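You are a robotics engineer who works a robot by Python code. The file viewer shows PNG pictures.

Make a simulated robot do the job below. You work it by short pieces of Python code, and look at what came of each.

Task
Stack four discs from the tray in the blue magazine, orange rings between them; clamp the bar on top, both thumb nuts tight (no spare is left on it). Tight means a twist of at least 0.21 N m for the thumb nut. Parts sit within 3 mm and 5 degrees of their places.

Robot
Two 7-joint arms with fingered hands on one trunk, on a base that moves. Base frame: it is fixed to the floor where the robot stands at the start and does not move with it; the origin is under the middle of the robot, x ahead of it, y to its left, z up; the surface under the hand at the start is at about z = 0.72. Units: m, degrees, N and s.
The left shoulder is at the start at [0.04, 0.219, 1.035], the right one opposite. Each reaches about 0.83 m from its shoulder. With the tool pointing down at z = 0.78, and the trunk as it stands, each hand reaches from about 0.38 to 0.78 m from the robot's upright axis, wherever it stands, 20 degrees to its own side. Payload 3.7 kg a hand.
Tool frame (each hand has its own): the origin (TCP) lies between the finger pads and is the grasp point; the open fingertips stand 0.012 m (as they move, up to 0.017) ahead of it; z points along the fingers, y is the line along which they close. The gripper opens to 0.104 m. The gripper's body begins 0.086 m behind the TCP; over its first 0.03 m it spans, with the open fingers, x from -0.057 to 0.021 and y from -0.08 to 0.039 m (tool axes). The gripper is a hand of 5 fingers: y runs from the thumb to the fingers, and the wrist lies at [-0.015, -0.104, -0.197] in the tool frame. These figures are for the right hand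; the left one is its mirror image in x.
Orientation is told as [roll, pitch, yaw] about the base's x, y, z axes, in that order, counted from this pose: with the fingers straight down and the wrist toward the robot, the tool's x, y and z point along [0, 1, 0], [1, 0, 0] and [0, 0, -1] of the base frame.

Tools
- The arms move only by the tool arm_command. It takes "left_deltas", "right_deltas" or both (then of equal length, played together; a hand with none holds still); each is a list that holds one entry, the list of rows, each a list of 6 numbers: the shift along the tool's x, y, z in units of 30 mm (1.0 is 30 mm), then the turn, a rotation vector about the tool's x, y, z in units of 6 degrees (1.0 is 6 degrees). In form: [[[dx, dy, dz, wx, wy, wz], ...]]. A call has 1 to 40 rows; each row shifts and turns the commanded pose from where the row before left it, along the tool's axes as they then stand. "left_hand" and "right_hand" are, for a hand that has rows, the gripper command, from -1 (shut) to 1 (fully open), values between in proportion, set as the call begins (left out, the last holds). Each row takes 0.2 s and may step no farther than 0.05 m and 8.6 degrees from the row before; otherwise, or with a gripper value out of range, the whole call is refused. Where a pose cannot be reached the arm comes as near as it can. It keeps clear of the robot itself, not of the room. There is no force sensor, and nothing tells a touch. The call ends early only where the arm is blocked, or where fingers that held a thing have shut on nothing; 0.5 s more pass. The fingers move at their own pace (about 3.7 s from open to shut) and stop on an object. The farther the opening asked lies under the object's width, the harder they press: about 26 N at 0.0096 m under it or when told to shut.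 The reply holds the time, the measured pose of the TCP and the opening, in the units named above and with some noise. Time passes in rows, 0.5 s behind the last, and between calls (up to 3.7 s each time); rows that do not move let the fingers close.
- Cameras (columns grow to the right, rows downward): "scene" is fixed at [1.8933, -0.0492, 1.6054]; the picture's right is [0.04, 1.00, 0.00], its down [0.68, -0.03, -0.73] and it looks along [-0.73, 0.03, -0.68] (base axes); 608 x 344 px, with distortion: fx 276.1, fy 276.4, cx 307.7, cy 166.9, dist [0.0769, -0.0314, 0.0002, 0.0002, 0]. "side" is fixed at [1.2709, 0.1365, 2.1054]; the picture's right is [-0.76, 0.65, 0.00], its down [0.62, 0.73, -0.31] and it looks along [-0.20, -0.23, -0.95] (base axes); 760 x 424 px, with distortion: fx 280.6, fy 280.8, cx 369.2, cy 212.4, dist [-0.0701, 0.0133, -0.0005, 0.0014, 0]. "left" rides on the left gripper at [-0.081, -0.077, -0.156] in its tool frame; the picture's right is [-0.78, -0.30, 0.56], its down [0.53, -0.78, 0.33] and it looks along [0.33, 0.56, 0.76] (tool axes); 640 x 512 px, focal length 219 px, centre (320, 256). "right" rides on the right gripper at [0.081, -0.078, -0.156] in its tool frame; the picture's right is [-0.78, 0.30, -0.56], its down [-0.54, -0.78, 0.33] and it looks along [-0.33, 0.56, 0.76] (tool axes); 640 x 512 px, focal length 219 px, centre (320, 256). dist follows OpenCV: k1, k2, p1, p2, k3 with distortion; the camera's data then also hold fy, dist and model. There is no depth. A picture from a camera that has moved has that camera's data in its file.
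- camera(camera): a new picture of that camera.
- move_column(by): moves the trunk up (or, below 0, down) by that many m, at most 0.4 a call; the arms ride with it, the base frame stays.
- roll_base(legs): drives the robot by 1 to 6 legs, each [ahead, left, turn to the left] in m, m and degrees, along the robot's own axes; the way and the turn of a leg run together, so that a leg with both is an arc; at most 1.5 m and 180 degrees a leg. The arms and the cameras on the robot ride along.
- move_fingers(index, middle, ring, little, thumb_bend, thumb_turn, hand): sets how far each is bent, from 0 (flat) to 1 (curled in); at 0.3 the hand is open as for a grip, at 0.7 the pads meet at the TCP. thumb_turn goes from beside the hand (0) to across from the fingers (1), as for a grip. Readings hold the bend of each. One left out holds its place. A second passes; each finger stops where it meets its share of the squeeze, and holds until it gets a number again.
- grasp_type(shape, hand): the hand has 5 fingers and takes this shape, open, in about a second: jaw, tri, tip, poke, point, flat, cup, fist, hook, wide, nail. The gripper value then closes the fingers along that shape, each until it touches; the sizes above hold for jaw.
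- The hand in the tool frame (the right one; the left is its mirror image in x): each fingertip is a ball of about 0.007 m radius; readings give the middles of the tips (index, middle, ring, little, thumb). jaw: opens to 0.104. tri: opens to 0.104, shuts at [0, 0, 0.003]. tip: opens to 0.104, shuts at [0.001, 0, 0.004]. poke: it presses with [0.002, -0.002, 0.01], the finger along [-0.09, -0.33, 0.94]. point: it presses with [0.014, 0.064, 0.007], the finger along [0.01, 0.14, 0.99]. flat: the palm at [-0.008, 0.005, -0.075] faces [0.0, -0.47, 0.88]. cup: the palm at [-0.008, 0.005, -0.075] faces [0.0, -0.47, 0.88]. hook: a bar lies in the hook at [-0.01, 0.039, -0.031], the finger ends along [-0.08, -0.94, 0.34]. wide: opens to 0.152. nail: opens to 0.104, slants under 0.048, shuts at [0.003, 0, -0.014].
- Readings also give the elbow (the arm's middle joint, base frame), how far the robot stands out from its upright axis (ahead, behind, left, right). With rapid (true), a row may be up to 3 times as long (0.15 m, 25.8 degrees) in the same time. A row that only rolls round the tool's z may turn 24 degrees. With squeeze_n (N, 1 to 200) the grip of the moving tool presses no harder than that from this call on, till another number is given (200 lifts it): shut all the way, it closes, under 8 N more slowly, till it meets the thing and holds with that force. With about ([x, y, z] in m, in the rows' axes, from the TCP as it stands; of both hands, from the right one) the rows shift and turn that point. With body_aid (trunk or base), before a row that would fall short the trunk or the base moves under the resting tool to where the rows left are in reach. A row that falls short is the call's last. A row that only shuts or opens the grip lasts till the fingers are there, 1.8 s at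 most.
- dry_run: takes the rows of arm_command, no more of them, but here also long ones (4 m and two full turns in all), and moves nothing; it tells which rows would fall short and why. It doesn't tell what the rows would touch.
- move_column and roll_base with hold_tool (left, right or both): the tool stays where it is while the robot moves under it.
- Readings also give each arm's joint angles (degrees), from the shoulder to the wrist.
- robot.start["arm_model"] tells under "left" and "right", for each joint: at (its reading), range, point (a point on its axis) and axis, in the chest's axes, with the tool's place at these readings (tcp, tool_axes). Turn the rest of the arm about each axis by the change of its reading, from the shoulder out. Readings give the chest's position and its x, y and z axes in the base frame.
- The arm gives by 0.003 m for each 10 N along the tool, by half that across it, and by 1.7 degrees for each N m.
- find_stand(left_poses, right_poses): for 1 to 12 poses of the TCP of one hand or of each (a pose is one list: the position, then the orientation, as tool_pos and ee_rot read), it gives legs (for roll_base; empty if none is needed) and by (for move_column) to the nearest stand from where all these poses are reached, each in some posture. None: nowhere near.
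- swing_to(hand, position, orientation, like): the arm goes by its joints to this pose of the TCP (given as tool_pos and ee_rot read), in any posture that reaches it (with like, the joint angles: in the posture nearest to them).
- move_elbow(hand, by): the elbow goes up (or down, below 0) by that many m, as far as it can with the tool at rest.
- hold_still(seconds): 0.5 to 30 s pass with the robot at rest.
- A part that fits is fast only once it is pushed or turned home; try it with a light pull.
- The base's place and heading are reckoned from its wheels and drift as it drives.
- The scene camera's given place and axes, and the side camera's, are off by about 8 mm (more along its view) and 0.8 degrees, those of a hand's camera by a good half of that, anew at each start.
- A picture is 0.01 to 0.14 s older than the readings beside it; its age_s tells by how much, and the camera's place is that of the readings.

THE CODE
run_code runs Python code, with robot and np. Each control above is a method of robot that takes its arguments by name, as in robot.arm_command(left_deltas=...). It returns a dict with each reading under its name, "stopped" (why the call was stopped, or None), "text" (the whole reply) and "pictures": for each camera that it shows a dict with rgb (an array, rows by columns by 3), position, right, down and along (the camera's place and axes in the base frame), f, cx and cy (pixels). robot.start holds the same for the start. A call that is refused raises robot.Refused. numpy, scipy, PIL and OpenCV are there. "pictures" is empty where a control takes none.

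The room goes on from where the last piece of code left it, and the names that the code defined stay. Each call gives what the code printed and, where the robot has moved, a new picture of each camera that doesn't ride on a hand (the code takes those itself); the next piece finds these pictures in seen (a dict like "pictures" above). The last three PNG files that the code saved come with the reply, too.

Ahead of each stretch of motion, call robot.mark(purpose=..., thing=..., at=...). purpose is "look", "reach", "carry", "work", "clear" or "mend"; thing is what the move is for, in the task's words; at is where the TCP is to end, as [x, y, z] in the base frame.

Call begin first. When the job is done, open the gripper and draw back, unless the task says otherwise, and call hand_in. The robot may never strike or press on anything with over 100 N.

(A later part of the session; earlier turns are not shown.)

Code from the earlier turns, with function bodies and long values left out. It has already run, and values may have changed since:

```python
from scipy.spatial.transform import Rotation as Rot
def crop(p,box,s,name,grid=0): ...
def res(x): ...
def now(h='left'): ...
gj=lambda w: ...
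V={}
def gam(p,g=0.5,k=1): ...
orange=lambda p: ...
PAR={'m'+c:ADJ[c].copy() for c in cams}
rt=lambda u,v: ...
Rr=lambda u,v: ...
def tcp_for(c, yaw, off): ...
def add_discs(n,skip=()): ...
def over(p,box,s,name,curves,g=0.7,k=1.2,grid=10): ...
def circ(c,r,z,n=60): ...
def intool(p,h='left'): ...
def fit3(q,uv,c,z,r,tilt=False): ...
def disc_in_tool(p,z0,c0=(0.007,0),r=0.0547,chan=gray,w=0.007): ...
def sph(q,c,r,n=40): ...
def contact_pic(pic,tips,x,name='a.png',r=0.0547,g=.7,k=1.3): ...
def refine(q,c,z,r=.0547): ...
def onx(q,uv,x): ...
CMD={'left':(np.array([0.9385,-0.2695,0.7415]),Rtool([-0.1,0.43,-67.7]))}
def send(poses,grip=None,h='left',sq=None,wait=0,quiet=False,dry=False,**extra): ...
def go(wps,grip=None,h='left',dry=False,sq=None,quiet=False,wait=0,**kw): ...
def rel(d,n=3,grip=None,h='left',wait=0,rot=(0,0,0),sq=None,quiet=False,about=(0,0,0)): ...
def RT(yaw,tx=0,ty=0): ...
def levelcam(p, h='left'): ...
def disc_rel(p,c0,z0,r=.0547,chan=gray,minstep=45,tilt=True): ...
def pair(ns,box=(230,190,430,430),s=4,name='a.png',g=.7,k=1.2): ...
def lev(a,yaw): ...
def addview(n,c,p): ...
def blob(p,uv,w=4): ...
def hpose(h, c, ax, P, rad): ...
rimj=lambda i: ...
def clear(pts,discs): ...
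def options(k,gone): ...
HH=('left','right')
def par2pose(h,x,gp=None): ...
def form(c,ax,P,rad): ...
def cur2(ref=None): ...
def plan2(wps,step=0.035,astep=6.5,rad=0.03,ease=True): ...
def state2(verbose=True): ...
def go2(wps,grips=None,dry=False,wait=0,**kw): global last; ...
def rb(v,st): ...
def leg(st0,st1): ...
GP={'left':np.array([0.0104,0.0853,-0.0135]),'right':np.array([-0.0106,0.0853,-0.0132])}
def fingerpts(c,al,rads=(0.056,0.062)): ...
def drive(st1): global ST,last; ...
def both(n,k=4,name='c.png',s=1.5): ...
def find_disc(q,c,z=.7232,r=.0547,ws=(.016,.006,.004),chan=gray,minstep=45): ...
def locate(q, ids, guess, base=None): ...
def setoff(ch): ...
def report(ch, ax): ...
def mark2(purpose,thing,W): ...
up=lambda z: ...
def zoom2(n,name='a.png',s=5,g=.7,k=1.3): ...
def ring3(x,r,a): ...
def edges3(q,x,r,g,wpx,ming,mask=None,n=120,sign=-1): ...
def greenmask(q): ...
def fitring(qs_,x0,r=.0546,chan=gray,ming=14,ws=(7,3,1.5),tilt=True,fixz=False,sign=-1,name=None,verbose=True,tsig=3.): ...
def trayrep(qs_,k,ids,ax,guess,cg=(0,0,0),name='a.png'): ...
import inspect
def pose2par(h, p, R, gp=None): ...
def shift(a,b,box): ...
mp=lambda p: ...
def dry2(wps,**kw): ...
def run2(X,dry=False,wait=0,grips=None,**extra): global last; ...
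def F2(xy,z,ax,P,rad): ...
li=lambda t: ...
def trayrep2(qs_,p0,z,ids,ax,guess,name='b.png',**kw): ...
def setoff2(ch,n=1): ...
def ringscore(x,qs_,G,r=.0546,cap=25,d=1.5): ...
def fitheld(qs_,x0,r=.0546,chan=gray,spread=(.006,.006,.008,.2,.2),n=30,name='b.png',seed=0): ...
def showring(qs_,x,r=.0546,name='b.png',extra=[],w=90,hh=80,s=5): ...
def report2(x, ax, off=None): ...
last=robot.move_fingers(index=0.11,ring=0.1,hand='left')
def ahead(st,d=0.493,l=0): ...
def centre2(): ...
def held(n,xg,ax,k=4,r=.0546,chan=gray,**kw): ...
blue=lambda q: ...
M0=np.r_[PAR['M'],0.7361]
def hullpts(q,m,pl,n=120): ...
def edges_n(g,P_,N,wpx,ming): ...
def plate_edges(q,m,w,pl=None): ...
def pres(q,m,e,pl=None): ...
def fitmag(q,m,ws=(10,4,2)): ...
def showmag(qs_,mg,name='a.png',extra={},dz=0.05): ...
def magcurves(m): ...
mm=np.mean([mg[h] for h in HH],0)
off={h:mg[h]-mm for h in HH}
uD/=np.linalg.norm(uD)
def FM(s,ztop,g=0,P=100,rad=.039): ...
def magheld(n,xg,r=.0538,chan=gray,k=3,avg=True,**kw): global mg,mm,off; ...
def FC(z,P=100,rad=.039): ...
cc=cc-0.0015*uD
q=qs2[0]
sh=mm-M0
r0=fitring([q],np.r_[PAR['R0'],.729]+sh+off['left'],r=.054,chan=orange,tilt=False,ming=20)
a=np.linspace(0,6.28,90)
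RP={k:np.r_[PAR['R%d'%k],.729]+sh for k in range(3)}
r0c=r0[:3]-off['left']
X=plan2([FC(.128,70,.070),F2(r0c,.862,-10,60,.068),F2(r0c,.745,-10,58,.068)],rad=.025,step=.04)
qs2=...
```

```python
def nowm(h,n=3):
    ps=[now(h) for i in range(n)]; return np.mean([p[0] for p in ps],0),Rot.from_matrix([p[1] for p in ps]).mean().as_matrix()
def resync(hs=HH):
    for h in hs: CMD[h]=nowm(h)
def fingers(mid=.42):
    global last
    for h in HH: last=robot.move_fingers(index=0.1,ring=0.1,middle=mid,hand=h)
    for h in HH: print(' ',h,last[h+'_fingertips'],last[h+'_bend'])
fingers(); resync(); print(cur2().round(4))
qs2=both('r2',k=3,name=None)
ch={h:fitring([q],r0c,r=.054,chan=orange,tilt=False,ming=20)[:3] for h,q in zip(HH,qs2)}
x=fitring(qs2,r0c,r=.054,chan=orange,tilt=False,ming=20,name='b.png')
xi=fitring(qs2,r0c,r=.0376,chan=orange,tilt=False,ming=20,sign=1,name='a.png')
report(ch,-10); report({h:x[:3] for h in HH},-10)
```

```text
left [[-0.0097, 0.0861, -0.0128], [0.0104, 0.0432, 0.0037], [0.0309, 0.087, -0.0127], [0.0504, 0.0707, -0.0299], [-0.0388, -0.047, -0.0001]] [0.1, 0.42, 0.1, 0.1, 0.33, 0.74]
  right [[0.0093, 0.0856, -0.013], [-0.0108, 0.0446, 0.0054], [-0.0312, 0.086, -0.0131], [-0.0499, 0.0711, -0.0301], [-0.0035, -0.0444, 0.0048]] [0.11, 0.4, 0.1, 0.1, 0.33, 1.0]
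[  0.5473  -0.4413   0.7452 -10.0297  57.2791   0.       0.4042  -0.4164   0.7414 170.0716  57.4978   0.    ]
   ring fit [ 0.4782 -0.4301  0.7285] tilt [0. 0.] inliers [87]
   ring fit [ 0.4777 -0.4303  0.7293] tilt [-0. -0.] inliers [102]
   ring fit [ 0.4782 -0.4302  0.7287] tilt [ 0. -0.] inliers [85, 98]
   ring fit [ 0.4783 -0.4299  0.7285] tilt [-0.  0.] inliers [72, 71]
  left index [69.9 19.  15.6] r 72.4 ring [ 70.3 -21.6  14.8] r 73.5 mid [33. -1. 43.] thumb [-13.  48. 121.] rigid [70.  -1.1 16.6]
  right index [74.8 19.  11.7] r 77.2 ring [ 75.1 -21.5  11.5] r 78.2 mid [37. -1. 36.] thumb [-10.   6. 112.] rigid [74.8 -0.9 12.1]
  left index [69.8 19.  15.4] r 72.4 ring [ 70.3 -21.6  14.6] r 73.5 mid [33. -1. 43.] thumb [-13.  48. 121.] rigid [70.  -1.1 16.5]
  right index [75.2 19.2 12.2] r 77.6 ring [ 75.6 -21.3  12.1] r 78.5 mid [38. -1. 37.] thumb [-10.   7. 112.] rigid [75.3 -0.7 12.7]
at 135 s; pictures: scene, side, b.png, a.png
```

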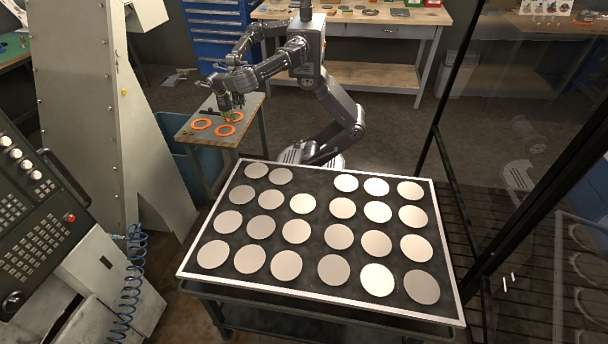

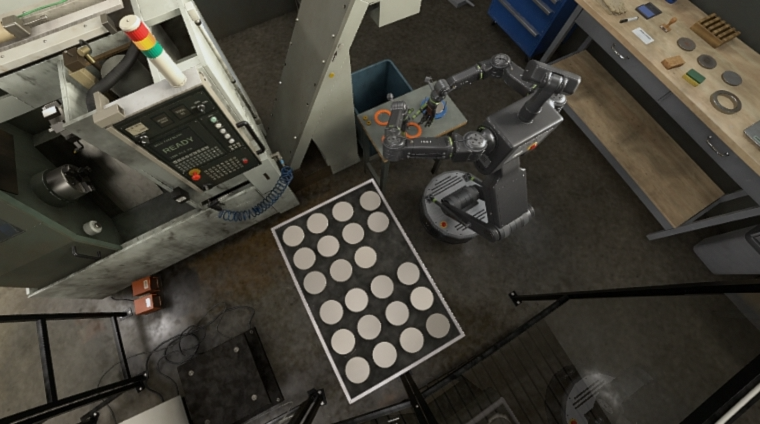

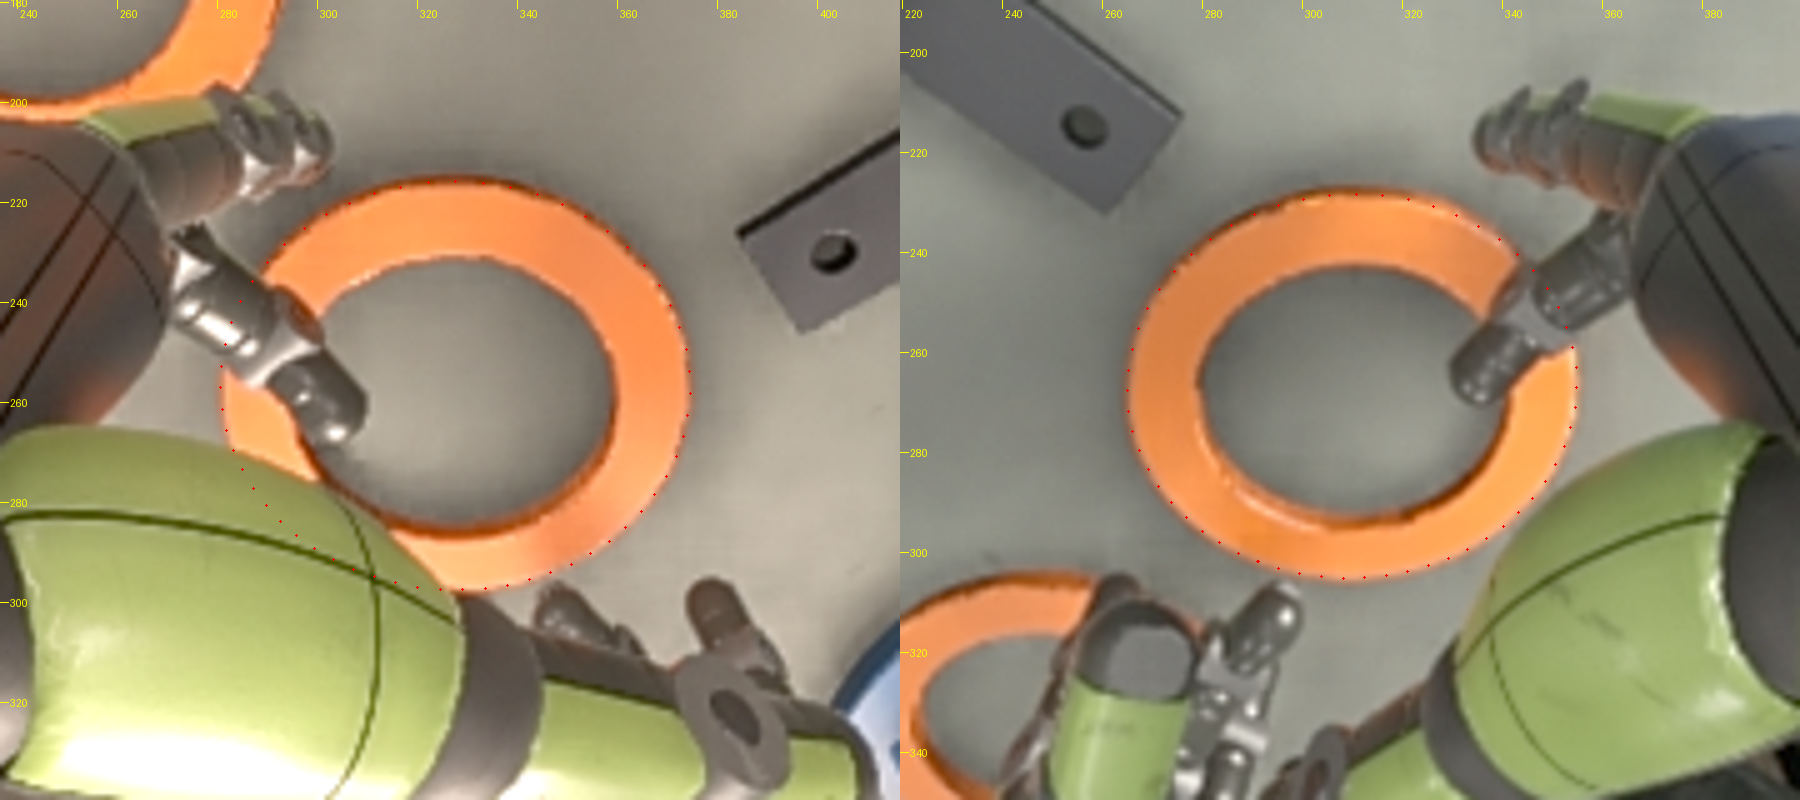

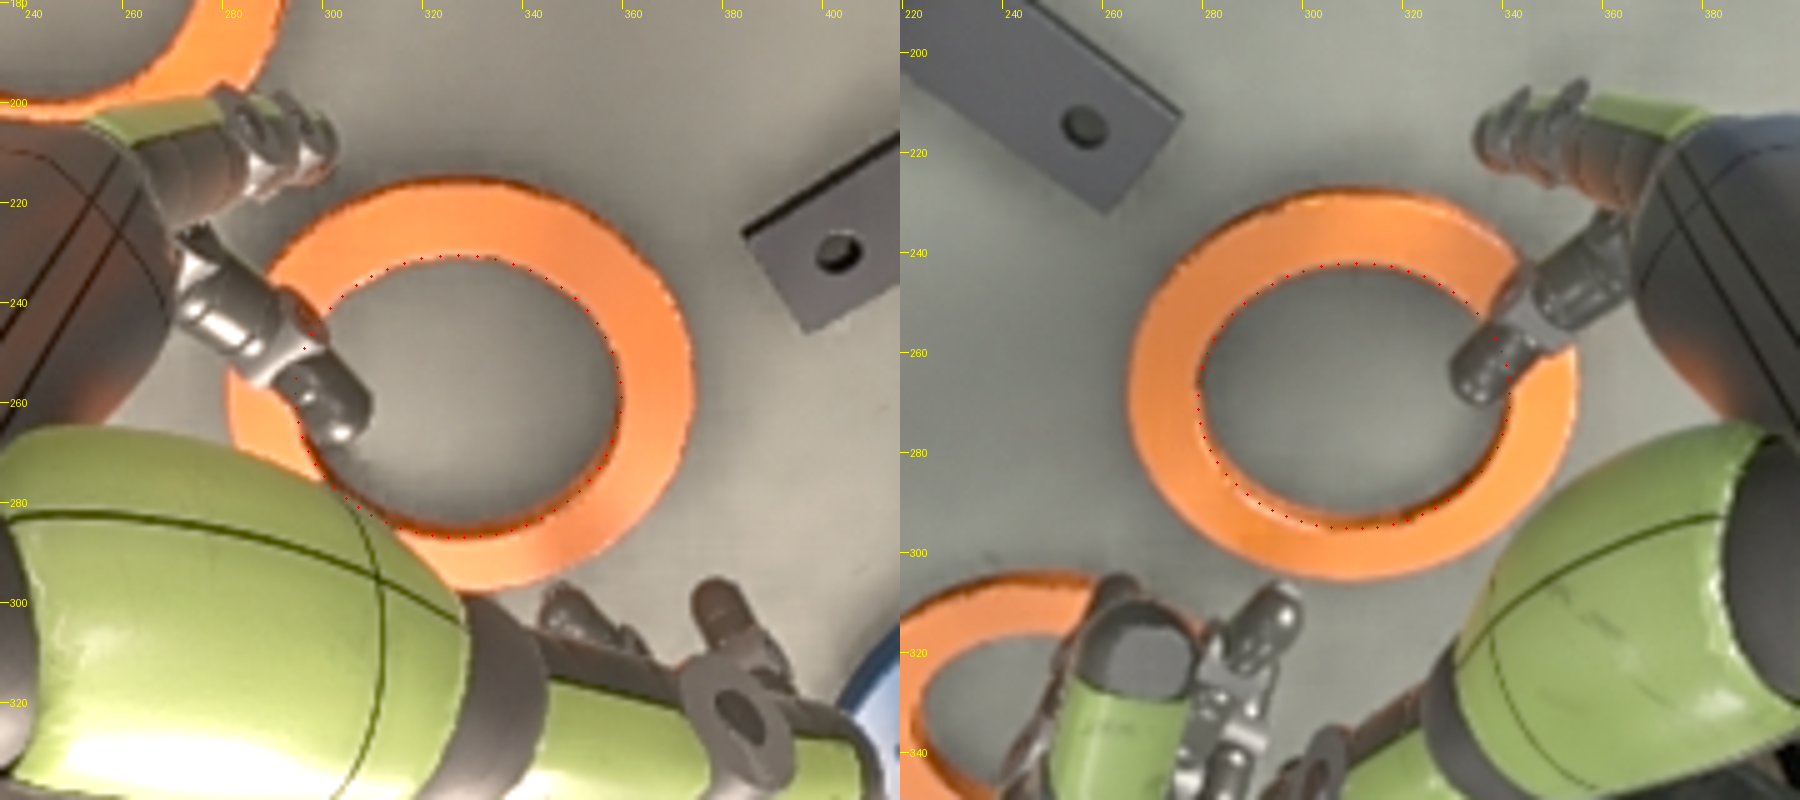

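```python
c=x[:3].copy(); OFF={h:ch[h]-c for h in HH}; zt=c[2]
X=[F2(c,zt+.007,-10,57,.067),F2(c,zt+.001,-10,56,.064),F2(c,zt-.0007,-10,56,.060),F2(c,zt-.0007,-10,56,.054),F2(c,zt-.0003,-10,56,.049),
   F2(c,zt+.003,-10,62,.049),F2(c,zt+.010,-10,69,.049),F2(c,zt+.020,-10,76,.049),F2(c,zt+.030,-10,83,.049)]
def ringheld(n,xg,ax):
    qs=both(n,k=1,name=None); x=fitheld(qs,xg,r=.054,chan=orange,spread=(.004,.004,.008,.1,.1)); report2(x,ax); return x
if run2(X,dry=True):
    mark2('reach','orange ring',X[4]); run2(X)
    xr=ringheld('r3',c+up(.030),-10); print(last['left_fingertips'],last['right_fingertips'])
```

```text
9 max step 17.5 7.0 every row is in reach
t 137.3 rows 9 stop None {}
  left err mm [ 3.5  0.2 -0.7] deg [-0.18 -0.19  0.16] mid [ 0.5082 -0.4347  0.7975] ring [ 0.5356 -0.4193  0.7548] q [73, 69, -96, 92, -47, 58, -89] el z 1.077
  right err mm [-3.  -0.2  0.9] deg [-0.13  0.16  0.12] mid [ 0.4476 -0.4255  0.7994] ring [ 0.43   -0.4015  0.7595] q [66, 16, -87, 91, -98, 43, -21] el z 0.9967
   held [ 0.4768 -0.4346  0.7271] tilt [ 0.4 -1.2] score 103.4
  left side up by 1.1 deg; front up by -0.6
  left index [55. 14. 28.] r 57.0 ring [ 56. -26.  26.] r 61.0 mid [32. -6. 70.] little [ 69. -46.  45.] [0.08, 0.42, 0.08, 0.1, 0.33, 0.74]
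  right index [51. 16. 34.] r 54.0 ring [ 51. -25.  33.] r 57.0 mid [29. -5. 73.] little [ 66. -44.  50.] [0.1, 0.42, 0.1, 0.1, 0.33, 1.0]
[[-0.0094, 0.0868, -0.0141], [0.0104, 0.0432, 0.0037], [0.0304, 0.0885, -0.0151], [0.0504, 0.0707, -0.0299], [-0.0388, -0.047, -0.0001]] [[0.0098, 0.0855, -0.013], [-0.0108, 0.0437, 0.0033], [-0.0312, 0.086, -0.0131], [-0.0499, 0.0711, -0.0301], [-0.0035, -0.0444, 0.0048]]
at 137 s; pictures: scene, side, b.png
```

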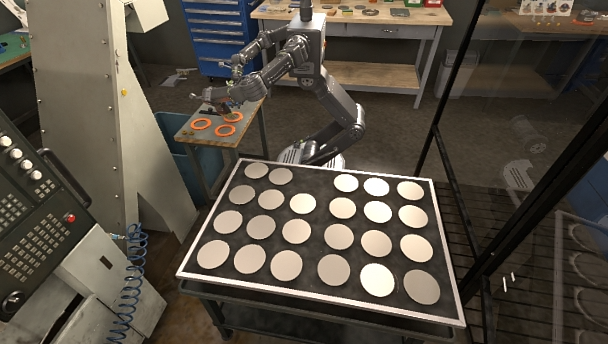

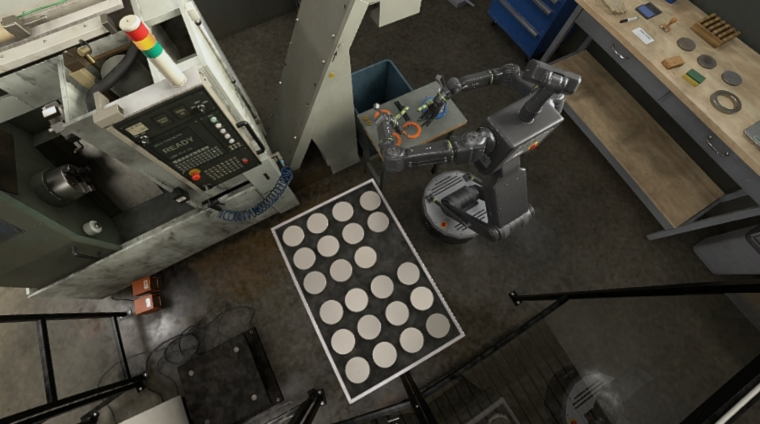

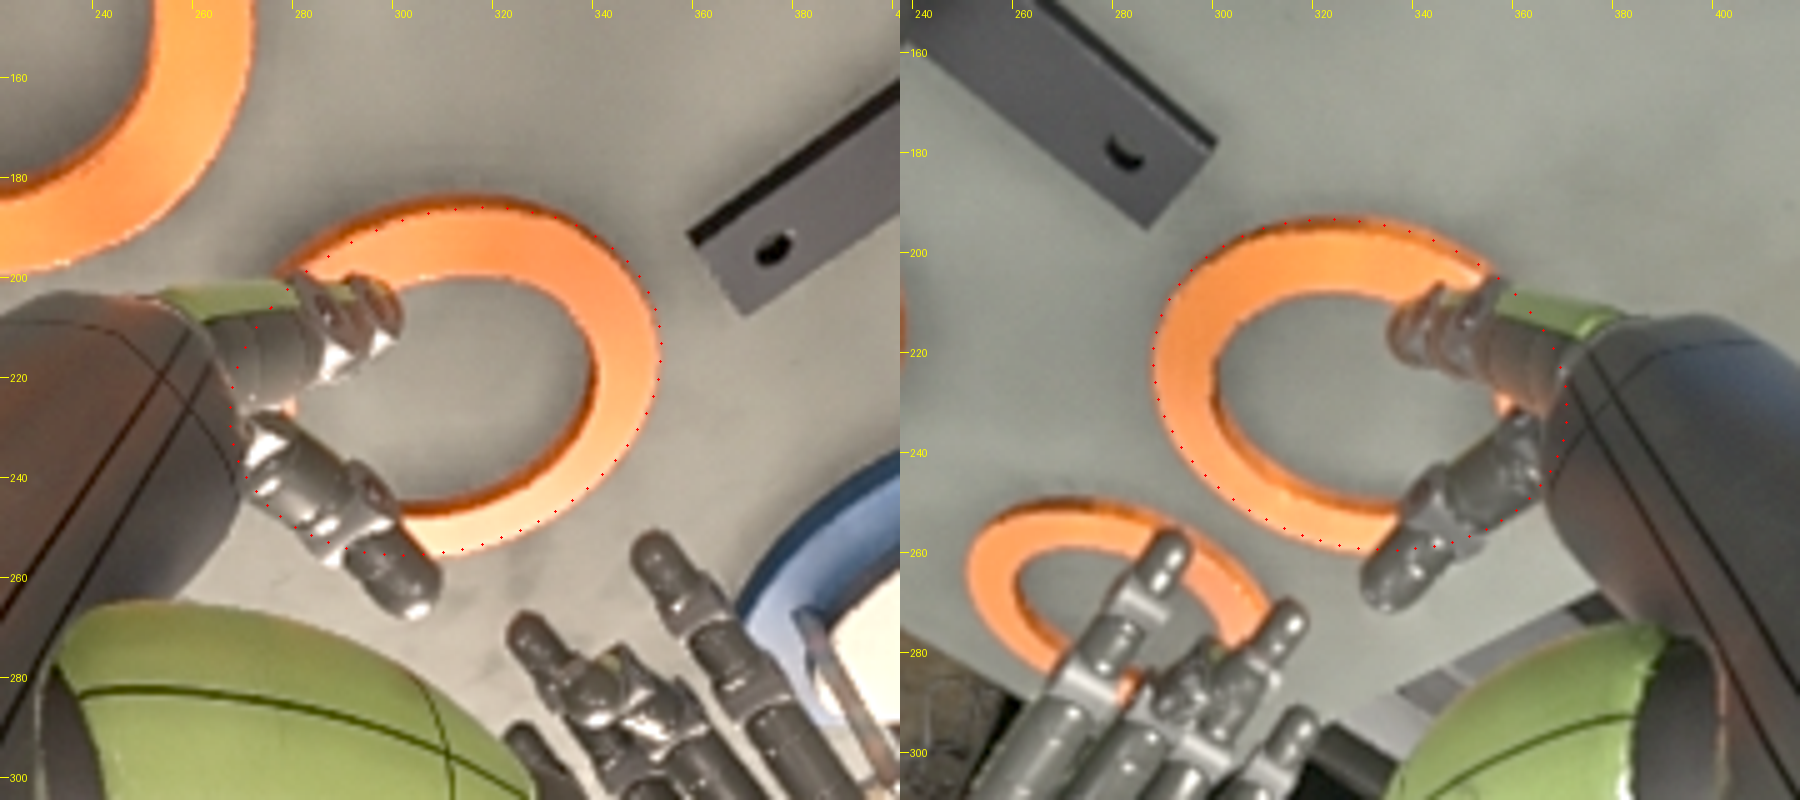

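```python
qs2=both('r4',k=2,name=None)
x=fitring(qs2,np.r_[xr[:2],zt],r=.054,chan=orange,tilt=False,fixz=True,ming=20); c=x[:3].copy()
X=[F2(c,zt+.026,-10,77,.056),F2(c,zt+.019,-10,70,.063),F2(c,zt+.010,-10,63,.066),F2(c,zt+.002,-10,57,.065),F2(c,zt-.001,-10,55,.061),F2(c,zt-.001,-10,55,.054),F2(c,zt-.0005,-10,55,.047),F2(c,zt+.0005,-10,55,.042)]
if run2(X,dry=True):
    mark2('mend','orange ring',X[-1]); run2(X,squeeze_n=12)
    xr=ringheld('r5',c,-10); print(last['left_fingertips'],last['right_fingertips']); report({h:np.r_[xr[:2],zt] for h in HH},-10)
```

```text
ring fit [ 0.4784 -0.4339  0.7287] tilt [0. 0.] inliers [65, 50]
8 max step 15.9 7.0 every row is in reach
t 139.4 rows 8 stop None {}
  left err mm [ 4.4 -2.3 -0.9] deg [-1.21 -0.07 -0.16] mid [ 0.4873 -0.4369  0.7532] ring [ 0.5369 -0.4237  0.727 ] q [86, 57, -108, 103, -84, 58, -49] el z 1.0981
  right err mm [-5.9  0.2 -1.6] deg [-1.04  0.03 -0.27] mid [ 0.4668 -0.433   0.7532] ring [ 0.4304 -0.4055  0.7292] q [74, -6, -92, 70, -102, 67, -13] el z 1.0297
   held [ 0.4809 -0.4364  0.7267] tilt [-2.8 -0.5] score 98.9
  left side up by 0.9 deg; front up by 2.7
  left index [54. 19. -1.] r 57.0 ring [ 53. -22.   1.] r 57.0 mid [ 7.  1. 26.] little [ 50. -40.  25.] [0.03, 0.42, 0.05, 0.1, 0.33, 0.76]
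  right index [54. 21.  2.] r 58.0 ring [ 55. -22.   4.] r 59.0 mid [14.  0. 27.] little [ 57. -39.  27.] [0.08, 0.42, 0.09, 0.1, 0.33, 1.0]
[[-0.0094, 0.0922, -0.019], [0.0104, 0.0432, 0.0037], [0.0318, 0.0919, -0.0184], [0.0504, 0.0707, -0.0299], [-0.0386, -0.0462, 0.0007]] [[0.011, 0.0868, -0.0149], [-0.0108, 0.0437, 0.0033], [-0.0317, 0.0869, -0.0154], [-0.0499, 0.0711, -0.0301], [-0.0041, -0.0444, 0.0055]]
  left index [53.7 18.9 -1.6] r 56.9 ring [ 52.9 -22.3  -1.7] r 57.4 mid [ 6. -1. 25.] thumb [-44.  49.  98.] rigid [45.1 -0.9  0.7]
  right index [54.5 21.   0.4] r 58.4 ring [ 55.1 -21.7   0.5] r 59.2 mid [14. -1. 24.] thumb [-39.   5.  94.] rigid [52.3 -0.6  0.6]
at 140 s; pictures: scene, side, b.png
```

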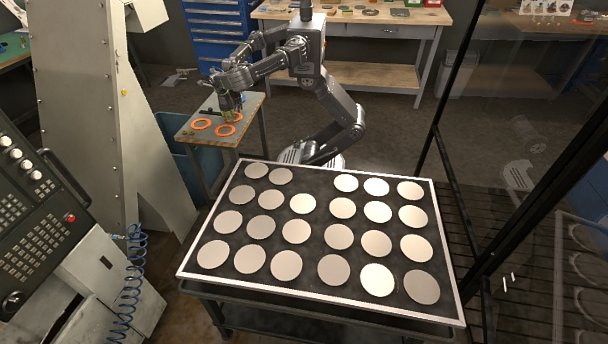

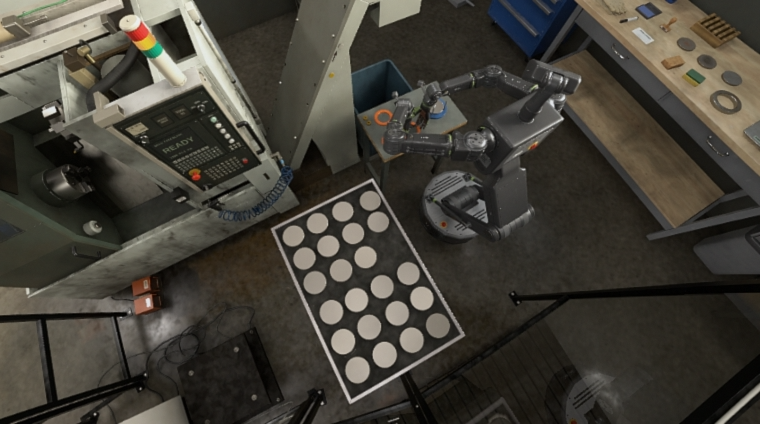

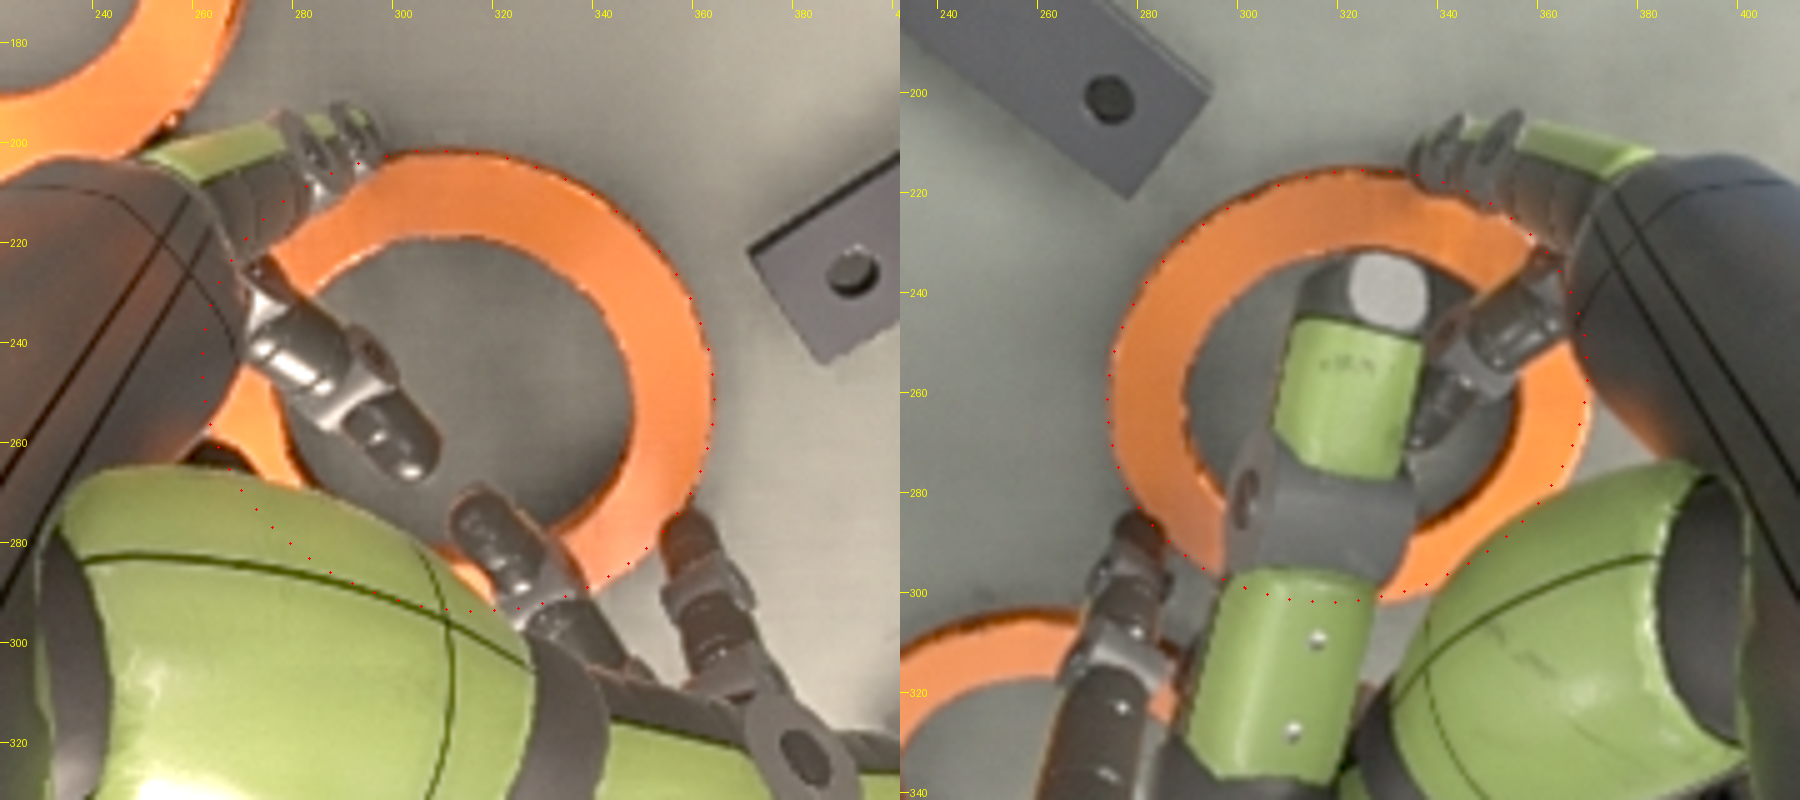

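```python
X=[F2(c,zt-.001,-10,61,.042),F2(c,zt+.001,-10,68,.042),F2(c,zt+.008,-10,75,.042),F2(c,zt+.020,-10,82,.042),F2(c,zt+.036,-10,88,.043)]
if run2(X,dry=True):
    mark2('carry','orange ring',X[-1]); run2(X)
    xr=ringheld('r6',c+up(.034),-10); print(last['left_fingertips'],last['right_fingertips'])
```

```text
5 max step 20.6 7.0 every row is in reach
t 141.2 rows 5 stop None {}
  left err mm [ 1.7 -1.  -1.2] deg [-0.23 -0.14 -0.1 ] mid [ 0.5042 -0.4391  0.8048] ring [ 0.53   -0.4225  0.7568] q [70, 68, -93, 89, -42, 60, -94] el z 1.0713
  right err mm [-3.4 -2.1  1.4] deg [-0.11 -0.03 -0.  ] mid [ 0.4498 -0.4316  0.8076] ring [ 0.4361 -0.4059  0.7655] q [61, 17, -81, 90, -96, 42, -28] el z 0.9745
   held [ 0.4784 -0.4381  0.7764] tilt [-15.3  17.5] score 23.6
  left side up by -14.3 deg; front up by 17.9
  left index [ 55.  14. -13.] r 57.0 ring [ 50. -27.   1.] r 57.0 mid [17.  6. 33.] little [ 56. -38.  30.] [0.02, 0.42, 0.05, 0.1, 0.33, 0.77]
  right index [ 46.   8. -29.] r 46.0 ring [ 44. -28. -14.] r 52.0 mid [36.  7. 22.] little [ 65. -40.   1.] [0.07, 0.42, 0.1, 0.1, 0.33, 1.0]
[[-0.0129, 0.0933, -0.0197], [0.0104, 0.0432, 0.0037], [0.0311, 0.0921, -0.017], [0.0504, 0.0707, -0.0299], [-0.0386, -0.0452, 0.0002]] [[0.005, 0.0888, -0.0167], [-0.0108, 0.0437, 0.0033], [-0.0337, 0.0864, -0.013], [-0.0499, 0.0711, -0.0301], [-0.0041, -0.043, 0.0053]]
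at 141 s; pictures: scene, side, b.png
```

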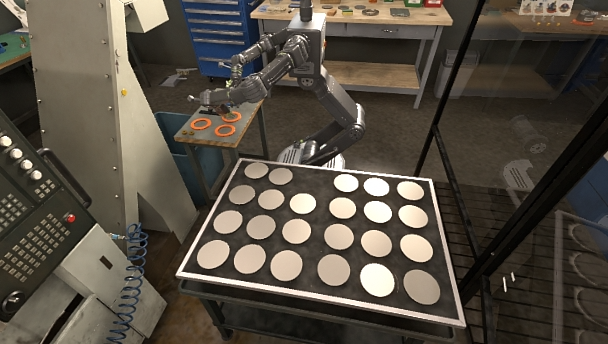

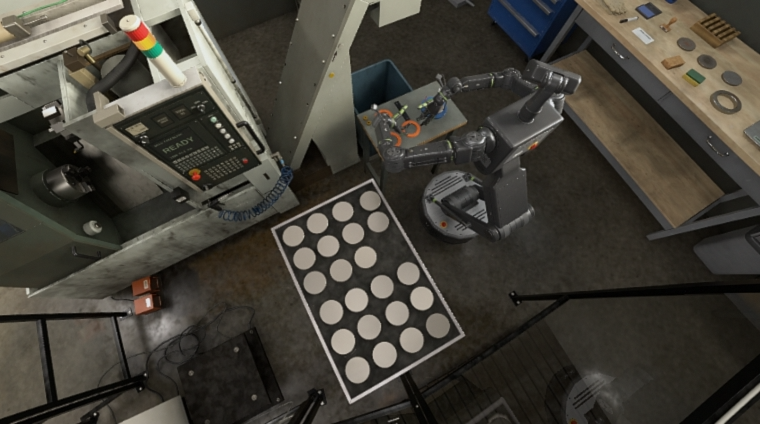

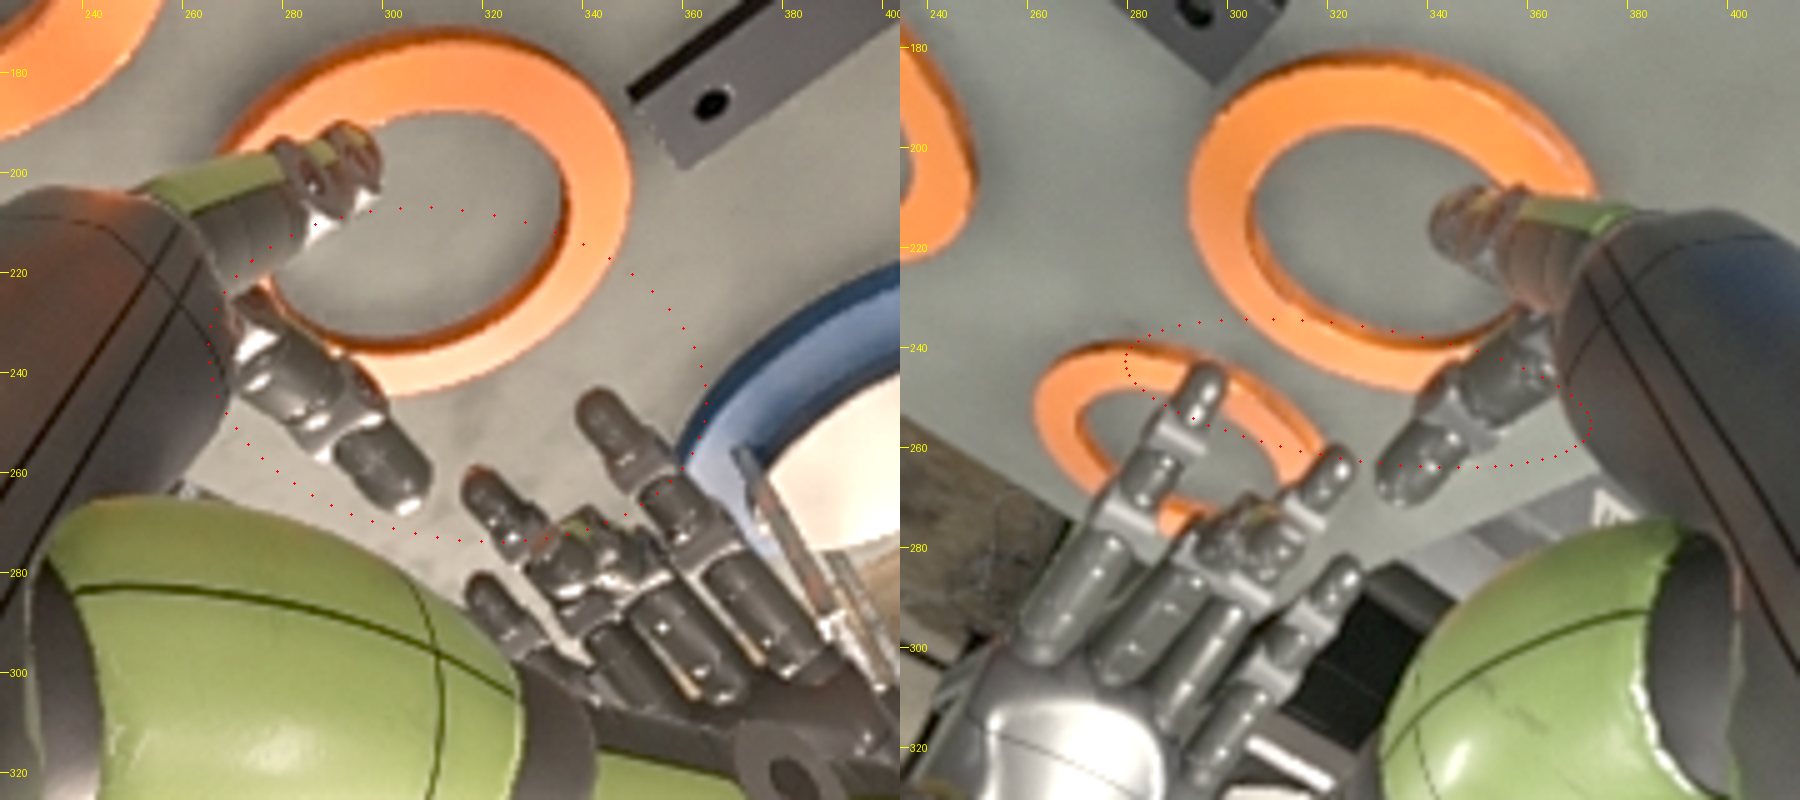

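```python
qs2=both('r7',k=2,name=None)
x=fitring(qs2,np.r_[c[:2],zt],r=.054,chan=orange,tilt=False,fixz=True,ming=20,ws=(12,5,2),name='b.png'); c=x[:3].copy()
dirv=lambda a:np.array([np.cos(np.radians(a)),np.sin(np.radians(a)),0.])
def PT(h,p,yaw,P=0):  # parameters from a TCP place
    R_=par2pose(h,np.r_[0,0,0,yaw,P,0])[1]; return np.r_[np.array(p)+R_@GP[h],yaw,P,0]
RPARK=np.r_[0.04,-0.42,0.875,-192,78,0]
for yaw in (-102,-12):
    pL=c+0.0458*dirv(yaw)+up(.075)
    cu=cur2(np.r_[0,0,0,-10,0,0,RPARK]); Wl=PT('left',pL,yaw); mid=cu[:6]+(Wl-cu[:6])*.12+np.r_[.02,0,.05,0,0,0]
    X=plan2([np.r_[mid,0.385,-0.42,0.875,-190,84,0],np.r_[cu[:6]+(Wl-cu[:6])*.7+np.r_[0,0,.03,0,0,0],RPARK],np.r_[Wl,RPARK]],astep=7.5,step=.036); print(yaw); run2(X,dry=True)
```

```text
ring fit [ 0.4759 -0.444   0.7287] tilt [0. 0.] inliers [68, 58]
-102
20 max step 33.3 7.2 every row is in reach
-12
18 max step 33.3 7.1 every row is in reach
at 141 s; pictures: scene, side, b.png
```

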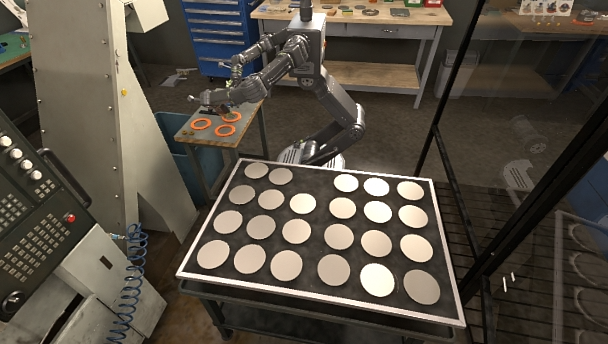

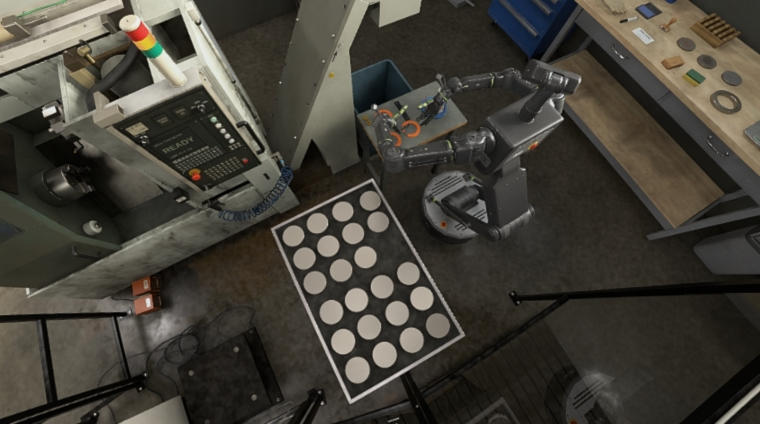

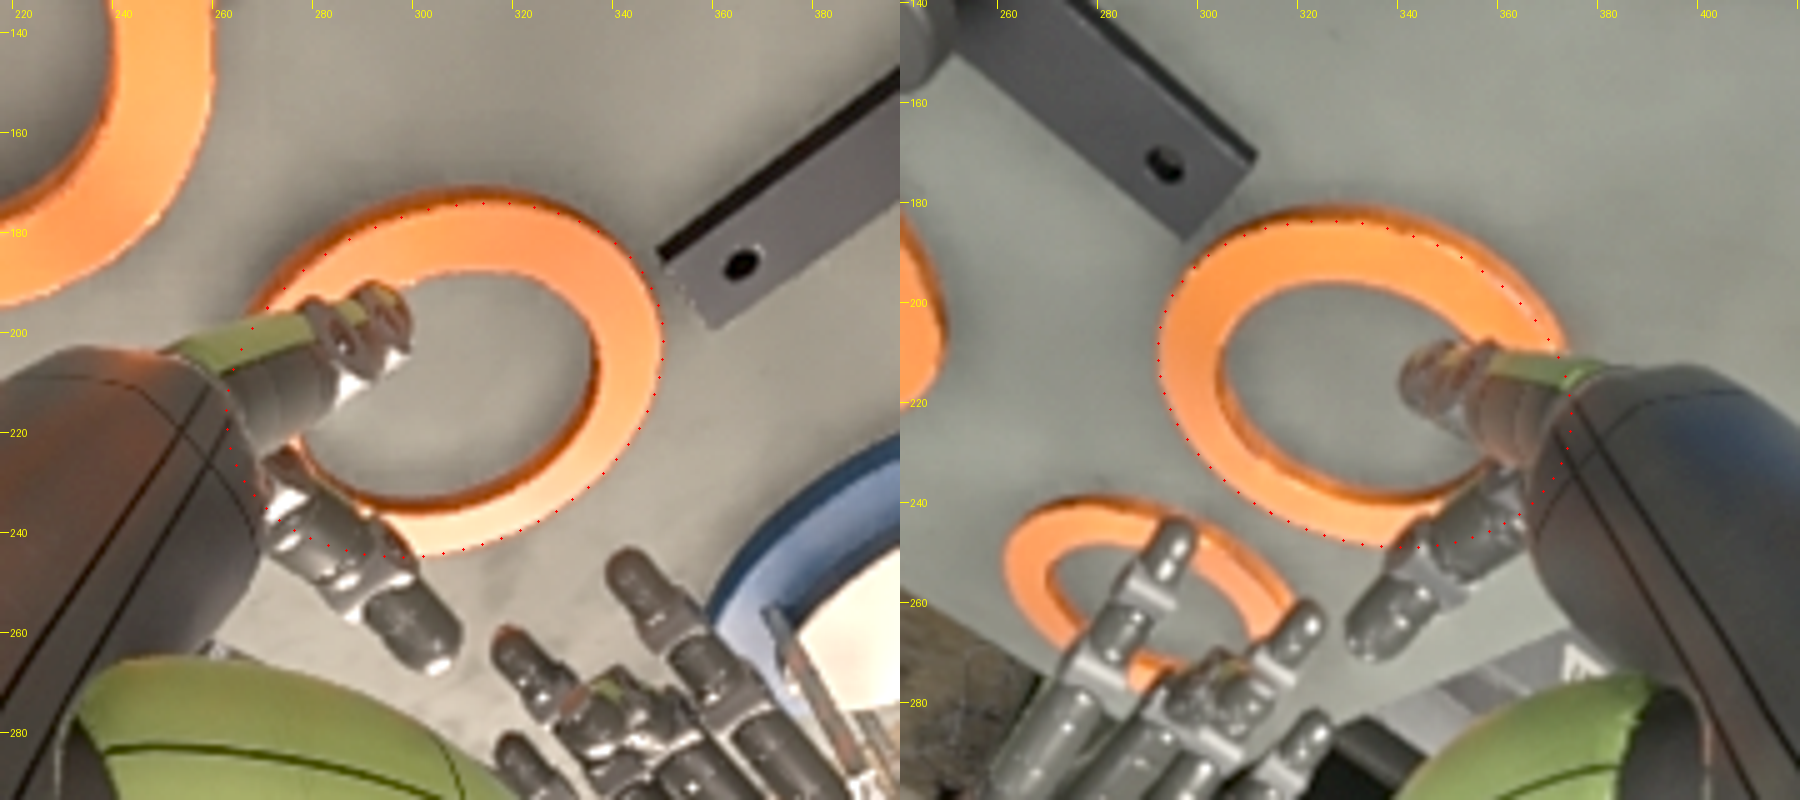

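```python
robot.mark(purpose='mend',thing='orange ring',at=[float(v) for v in pL])
last=robot.grasp_type(shape='nail',hand='left'); print(last['time'],last['left_fingertips'],last['left_gripper_width'])
qs2=both('r8',k=2)
crop(gam(V['r8R'],.7,1.3),(180,190,380,400),5,'a.png',20);
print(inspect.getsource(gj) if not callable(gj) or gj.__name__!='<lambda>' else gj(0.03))
```

```text
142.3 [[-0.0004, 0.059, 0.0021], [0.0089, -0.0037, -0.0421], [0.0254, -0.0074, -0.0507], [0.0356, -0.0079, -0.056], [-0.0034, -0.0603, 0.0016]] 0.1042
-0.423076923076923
at 142 s; pictures: scene, side, c.png, a.png
```

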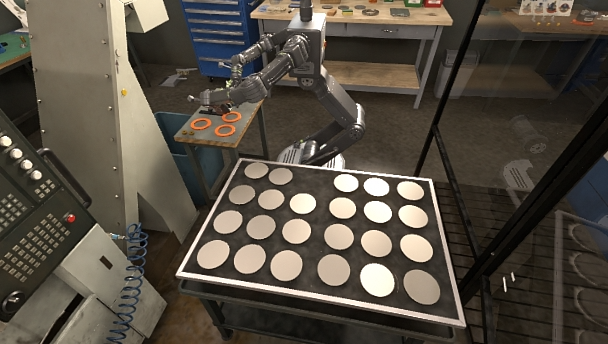

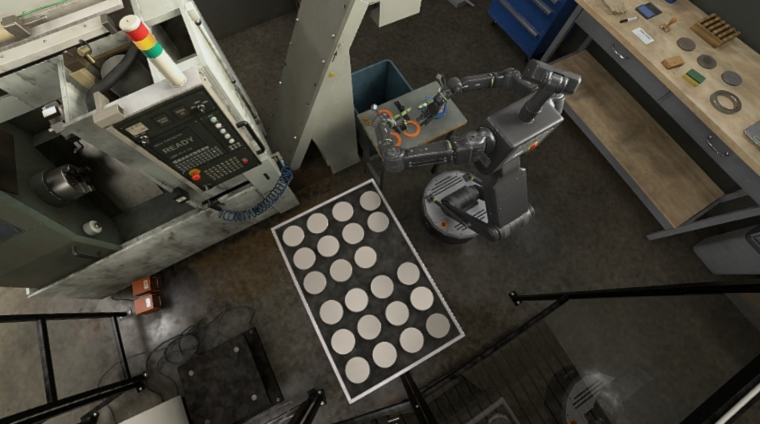

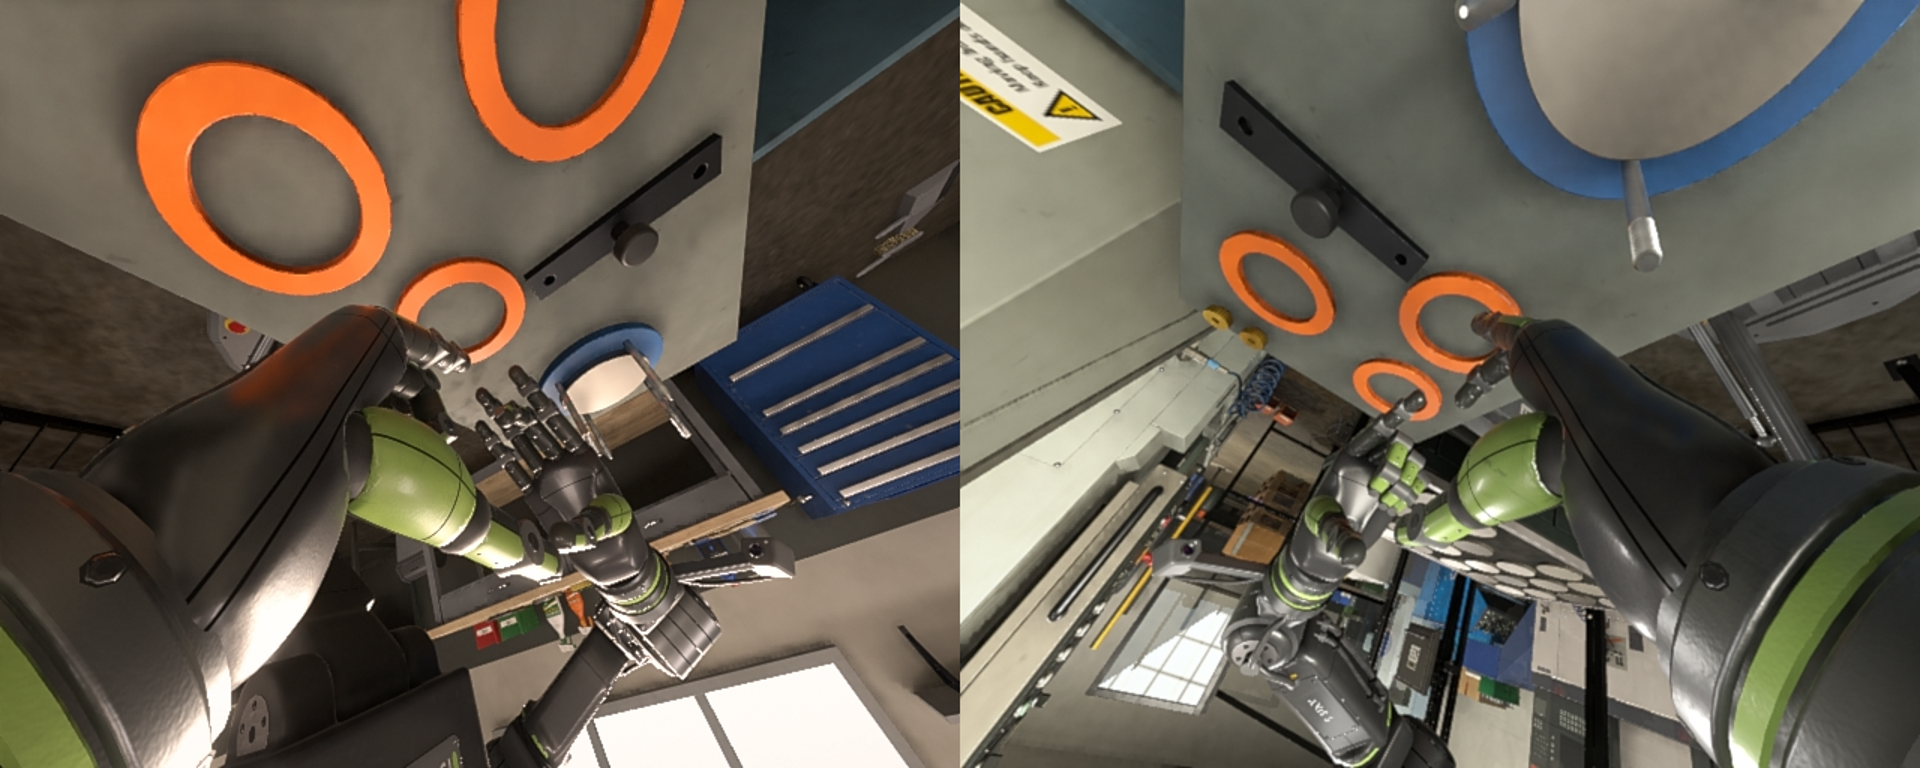

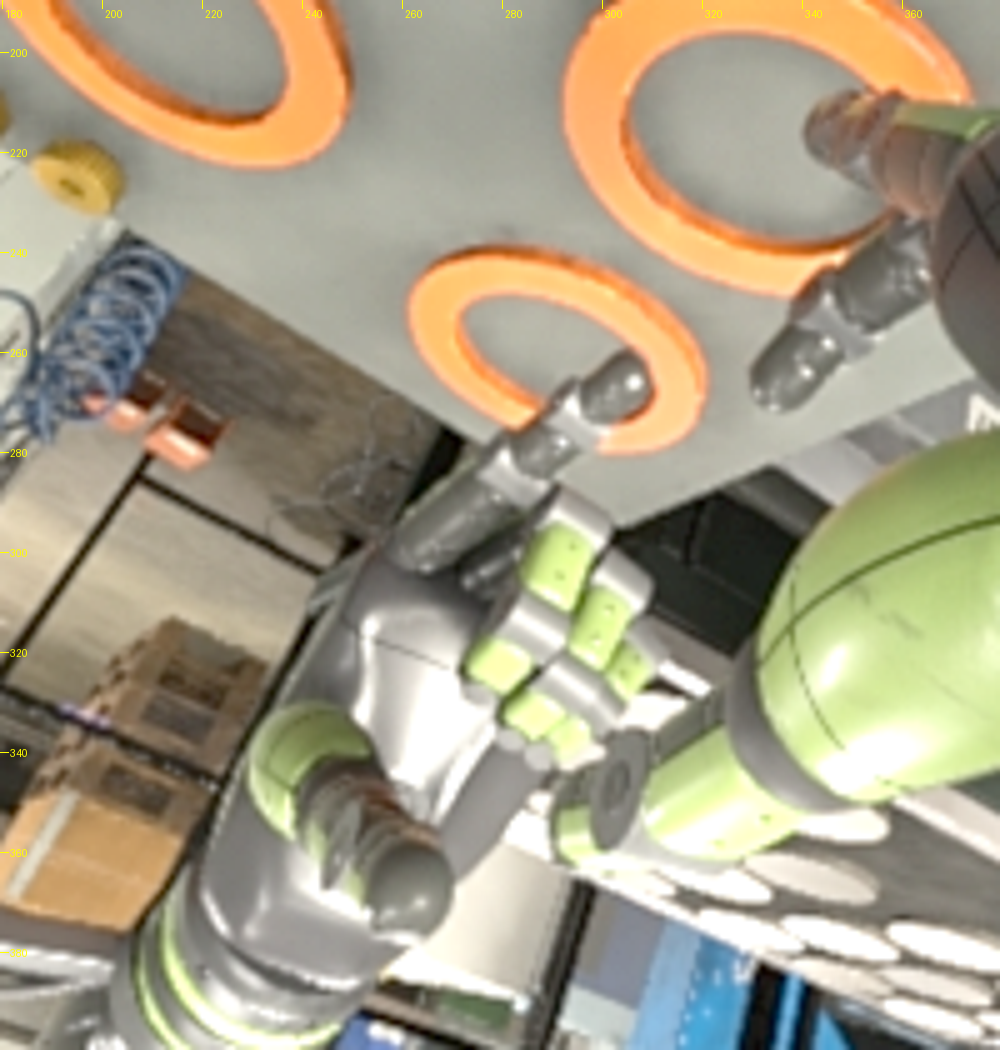

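```python
yaw=-85; pL=c+0.0458*dirv(yaw)+up(.030)
cu=cur2(np.r_[0,0,0,-10,0,0,RPARK]); Wl=PT('left',pL,yaw); mid=cu[:6]+(Wl-cu[:6])*.12+np.r_[.02,0,.03,0,0,0]
X=plan2([np.r_[mid,0.385,-0.42,0.875,-190,84,0],np.r_[cu[:6]+(Wl-cu[:6])*.72+np.r_[0,0,.035,0,0,0],RPARK],np.r_[Wl,RPARK]],astep=7.8,step=.04)
if run2(X,dry=True):
    mark2('mend','orange ring',X[-1]); run2(X,grips={'left':gj(0.028)},squeeze_n=200)
    print(last['left_fingertips'],last['left_gripper_width'])
    qs2=both('r9',k=3)
    crop(gam(V['r9L'],.7,1.3),(220,260,400,440),6,'a.png',20);
```

```text
17 max step 38.6 7.8 every row is in reach
t 146.9 rows 17 stop None {}
  left err mm [2.3 2.7 0.7] deg [-0.09  0.26 -0.12] mid [ 0.49   -0.4821  0.8071] ring [ 0.5058 -0.4778  0.8148] q [88, 46, -120, 112, -146, 65, -76] el z 1.1002
  right err mm [-1.1 -1.3  2.2] deg [-0.17 -0.16  0.02] mid [ 0.0631 -0.4262  0.9145] ring [ 0.0423 -0.4015  0.8763] q [69, 60, -63, 89, -65, 78, -63] el z 1.0669
[[-0.0021, 0.0213, -0.0136], [0.0084, -0.0041, -0.0477], [0.0246, -0.0069, -0.0553], [0.0357, -0.009, -0.0625], [-0.0018, -0.0209, -0.0161]] 0.0286
at 147 s; pictures: scene, side, c.png, a.png
```

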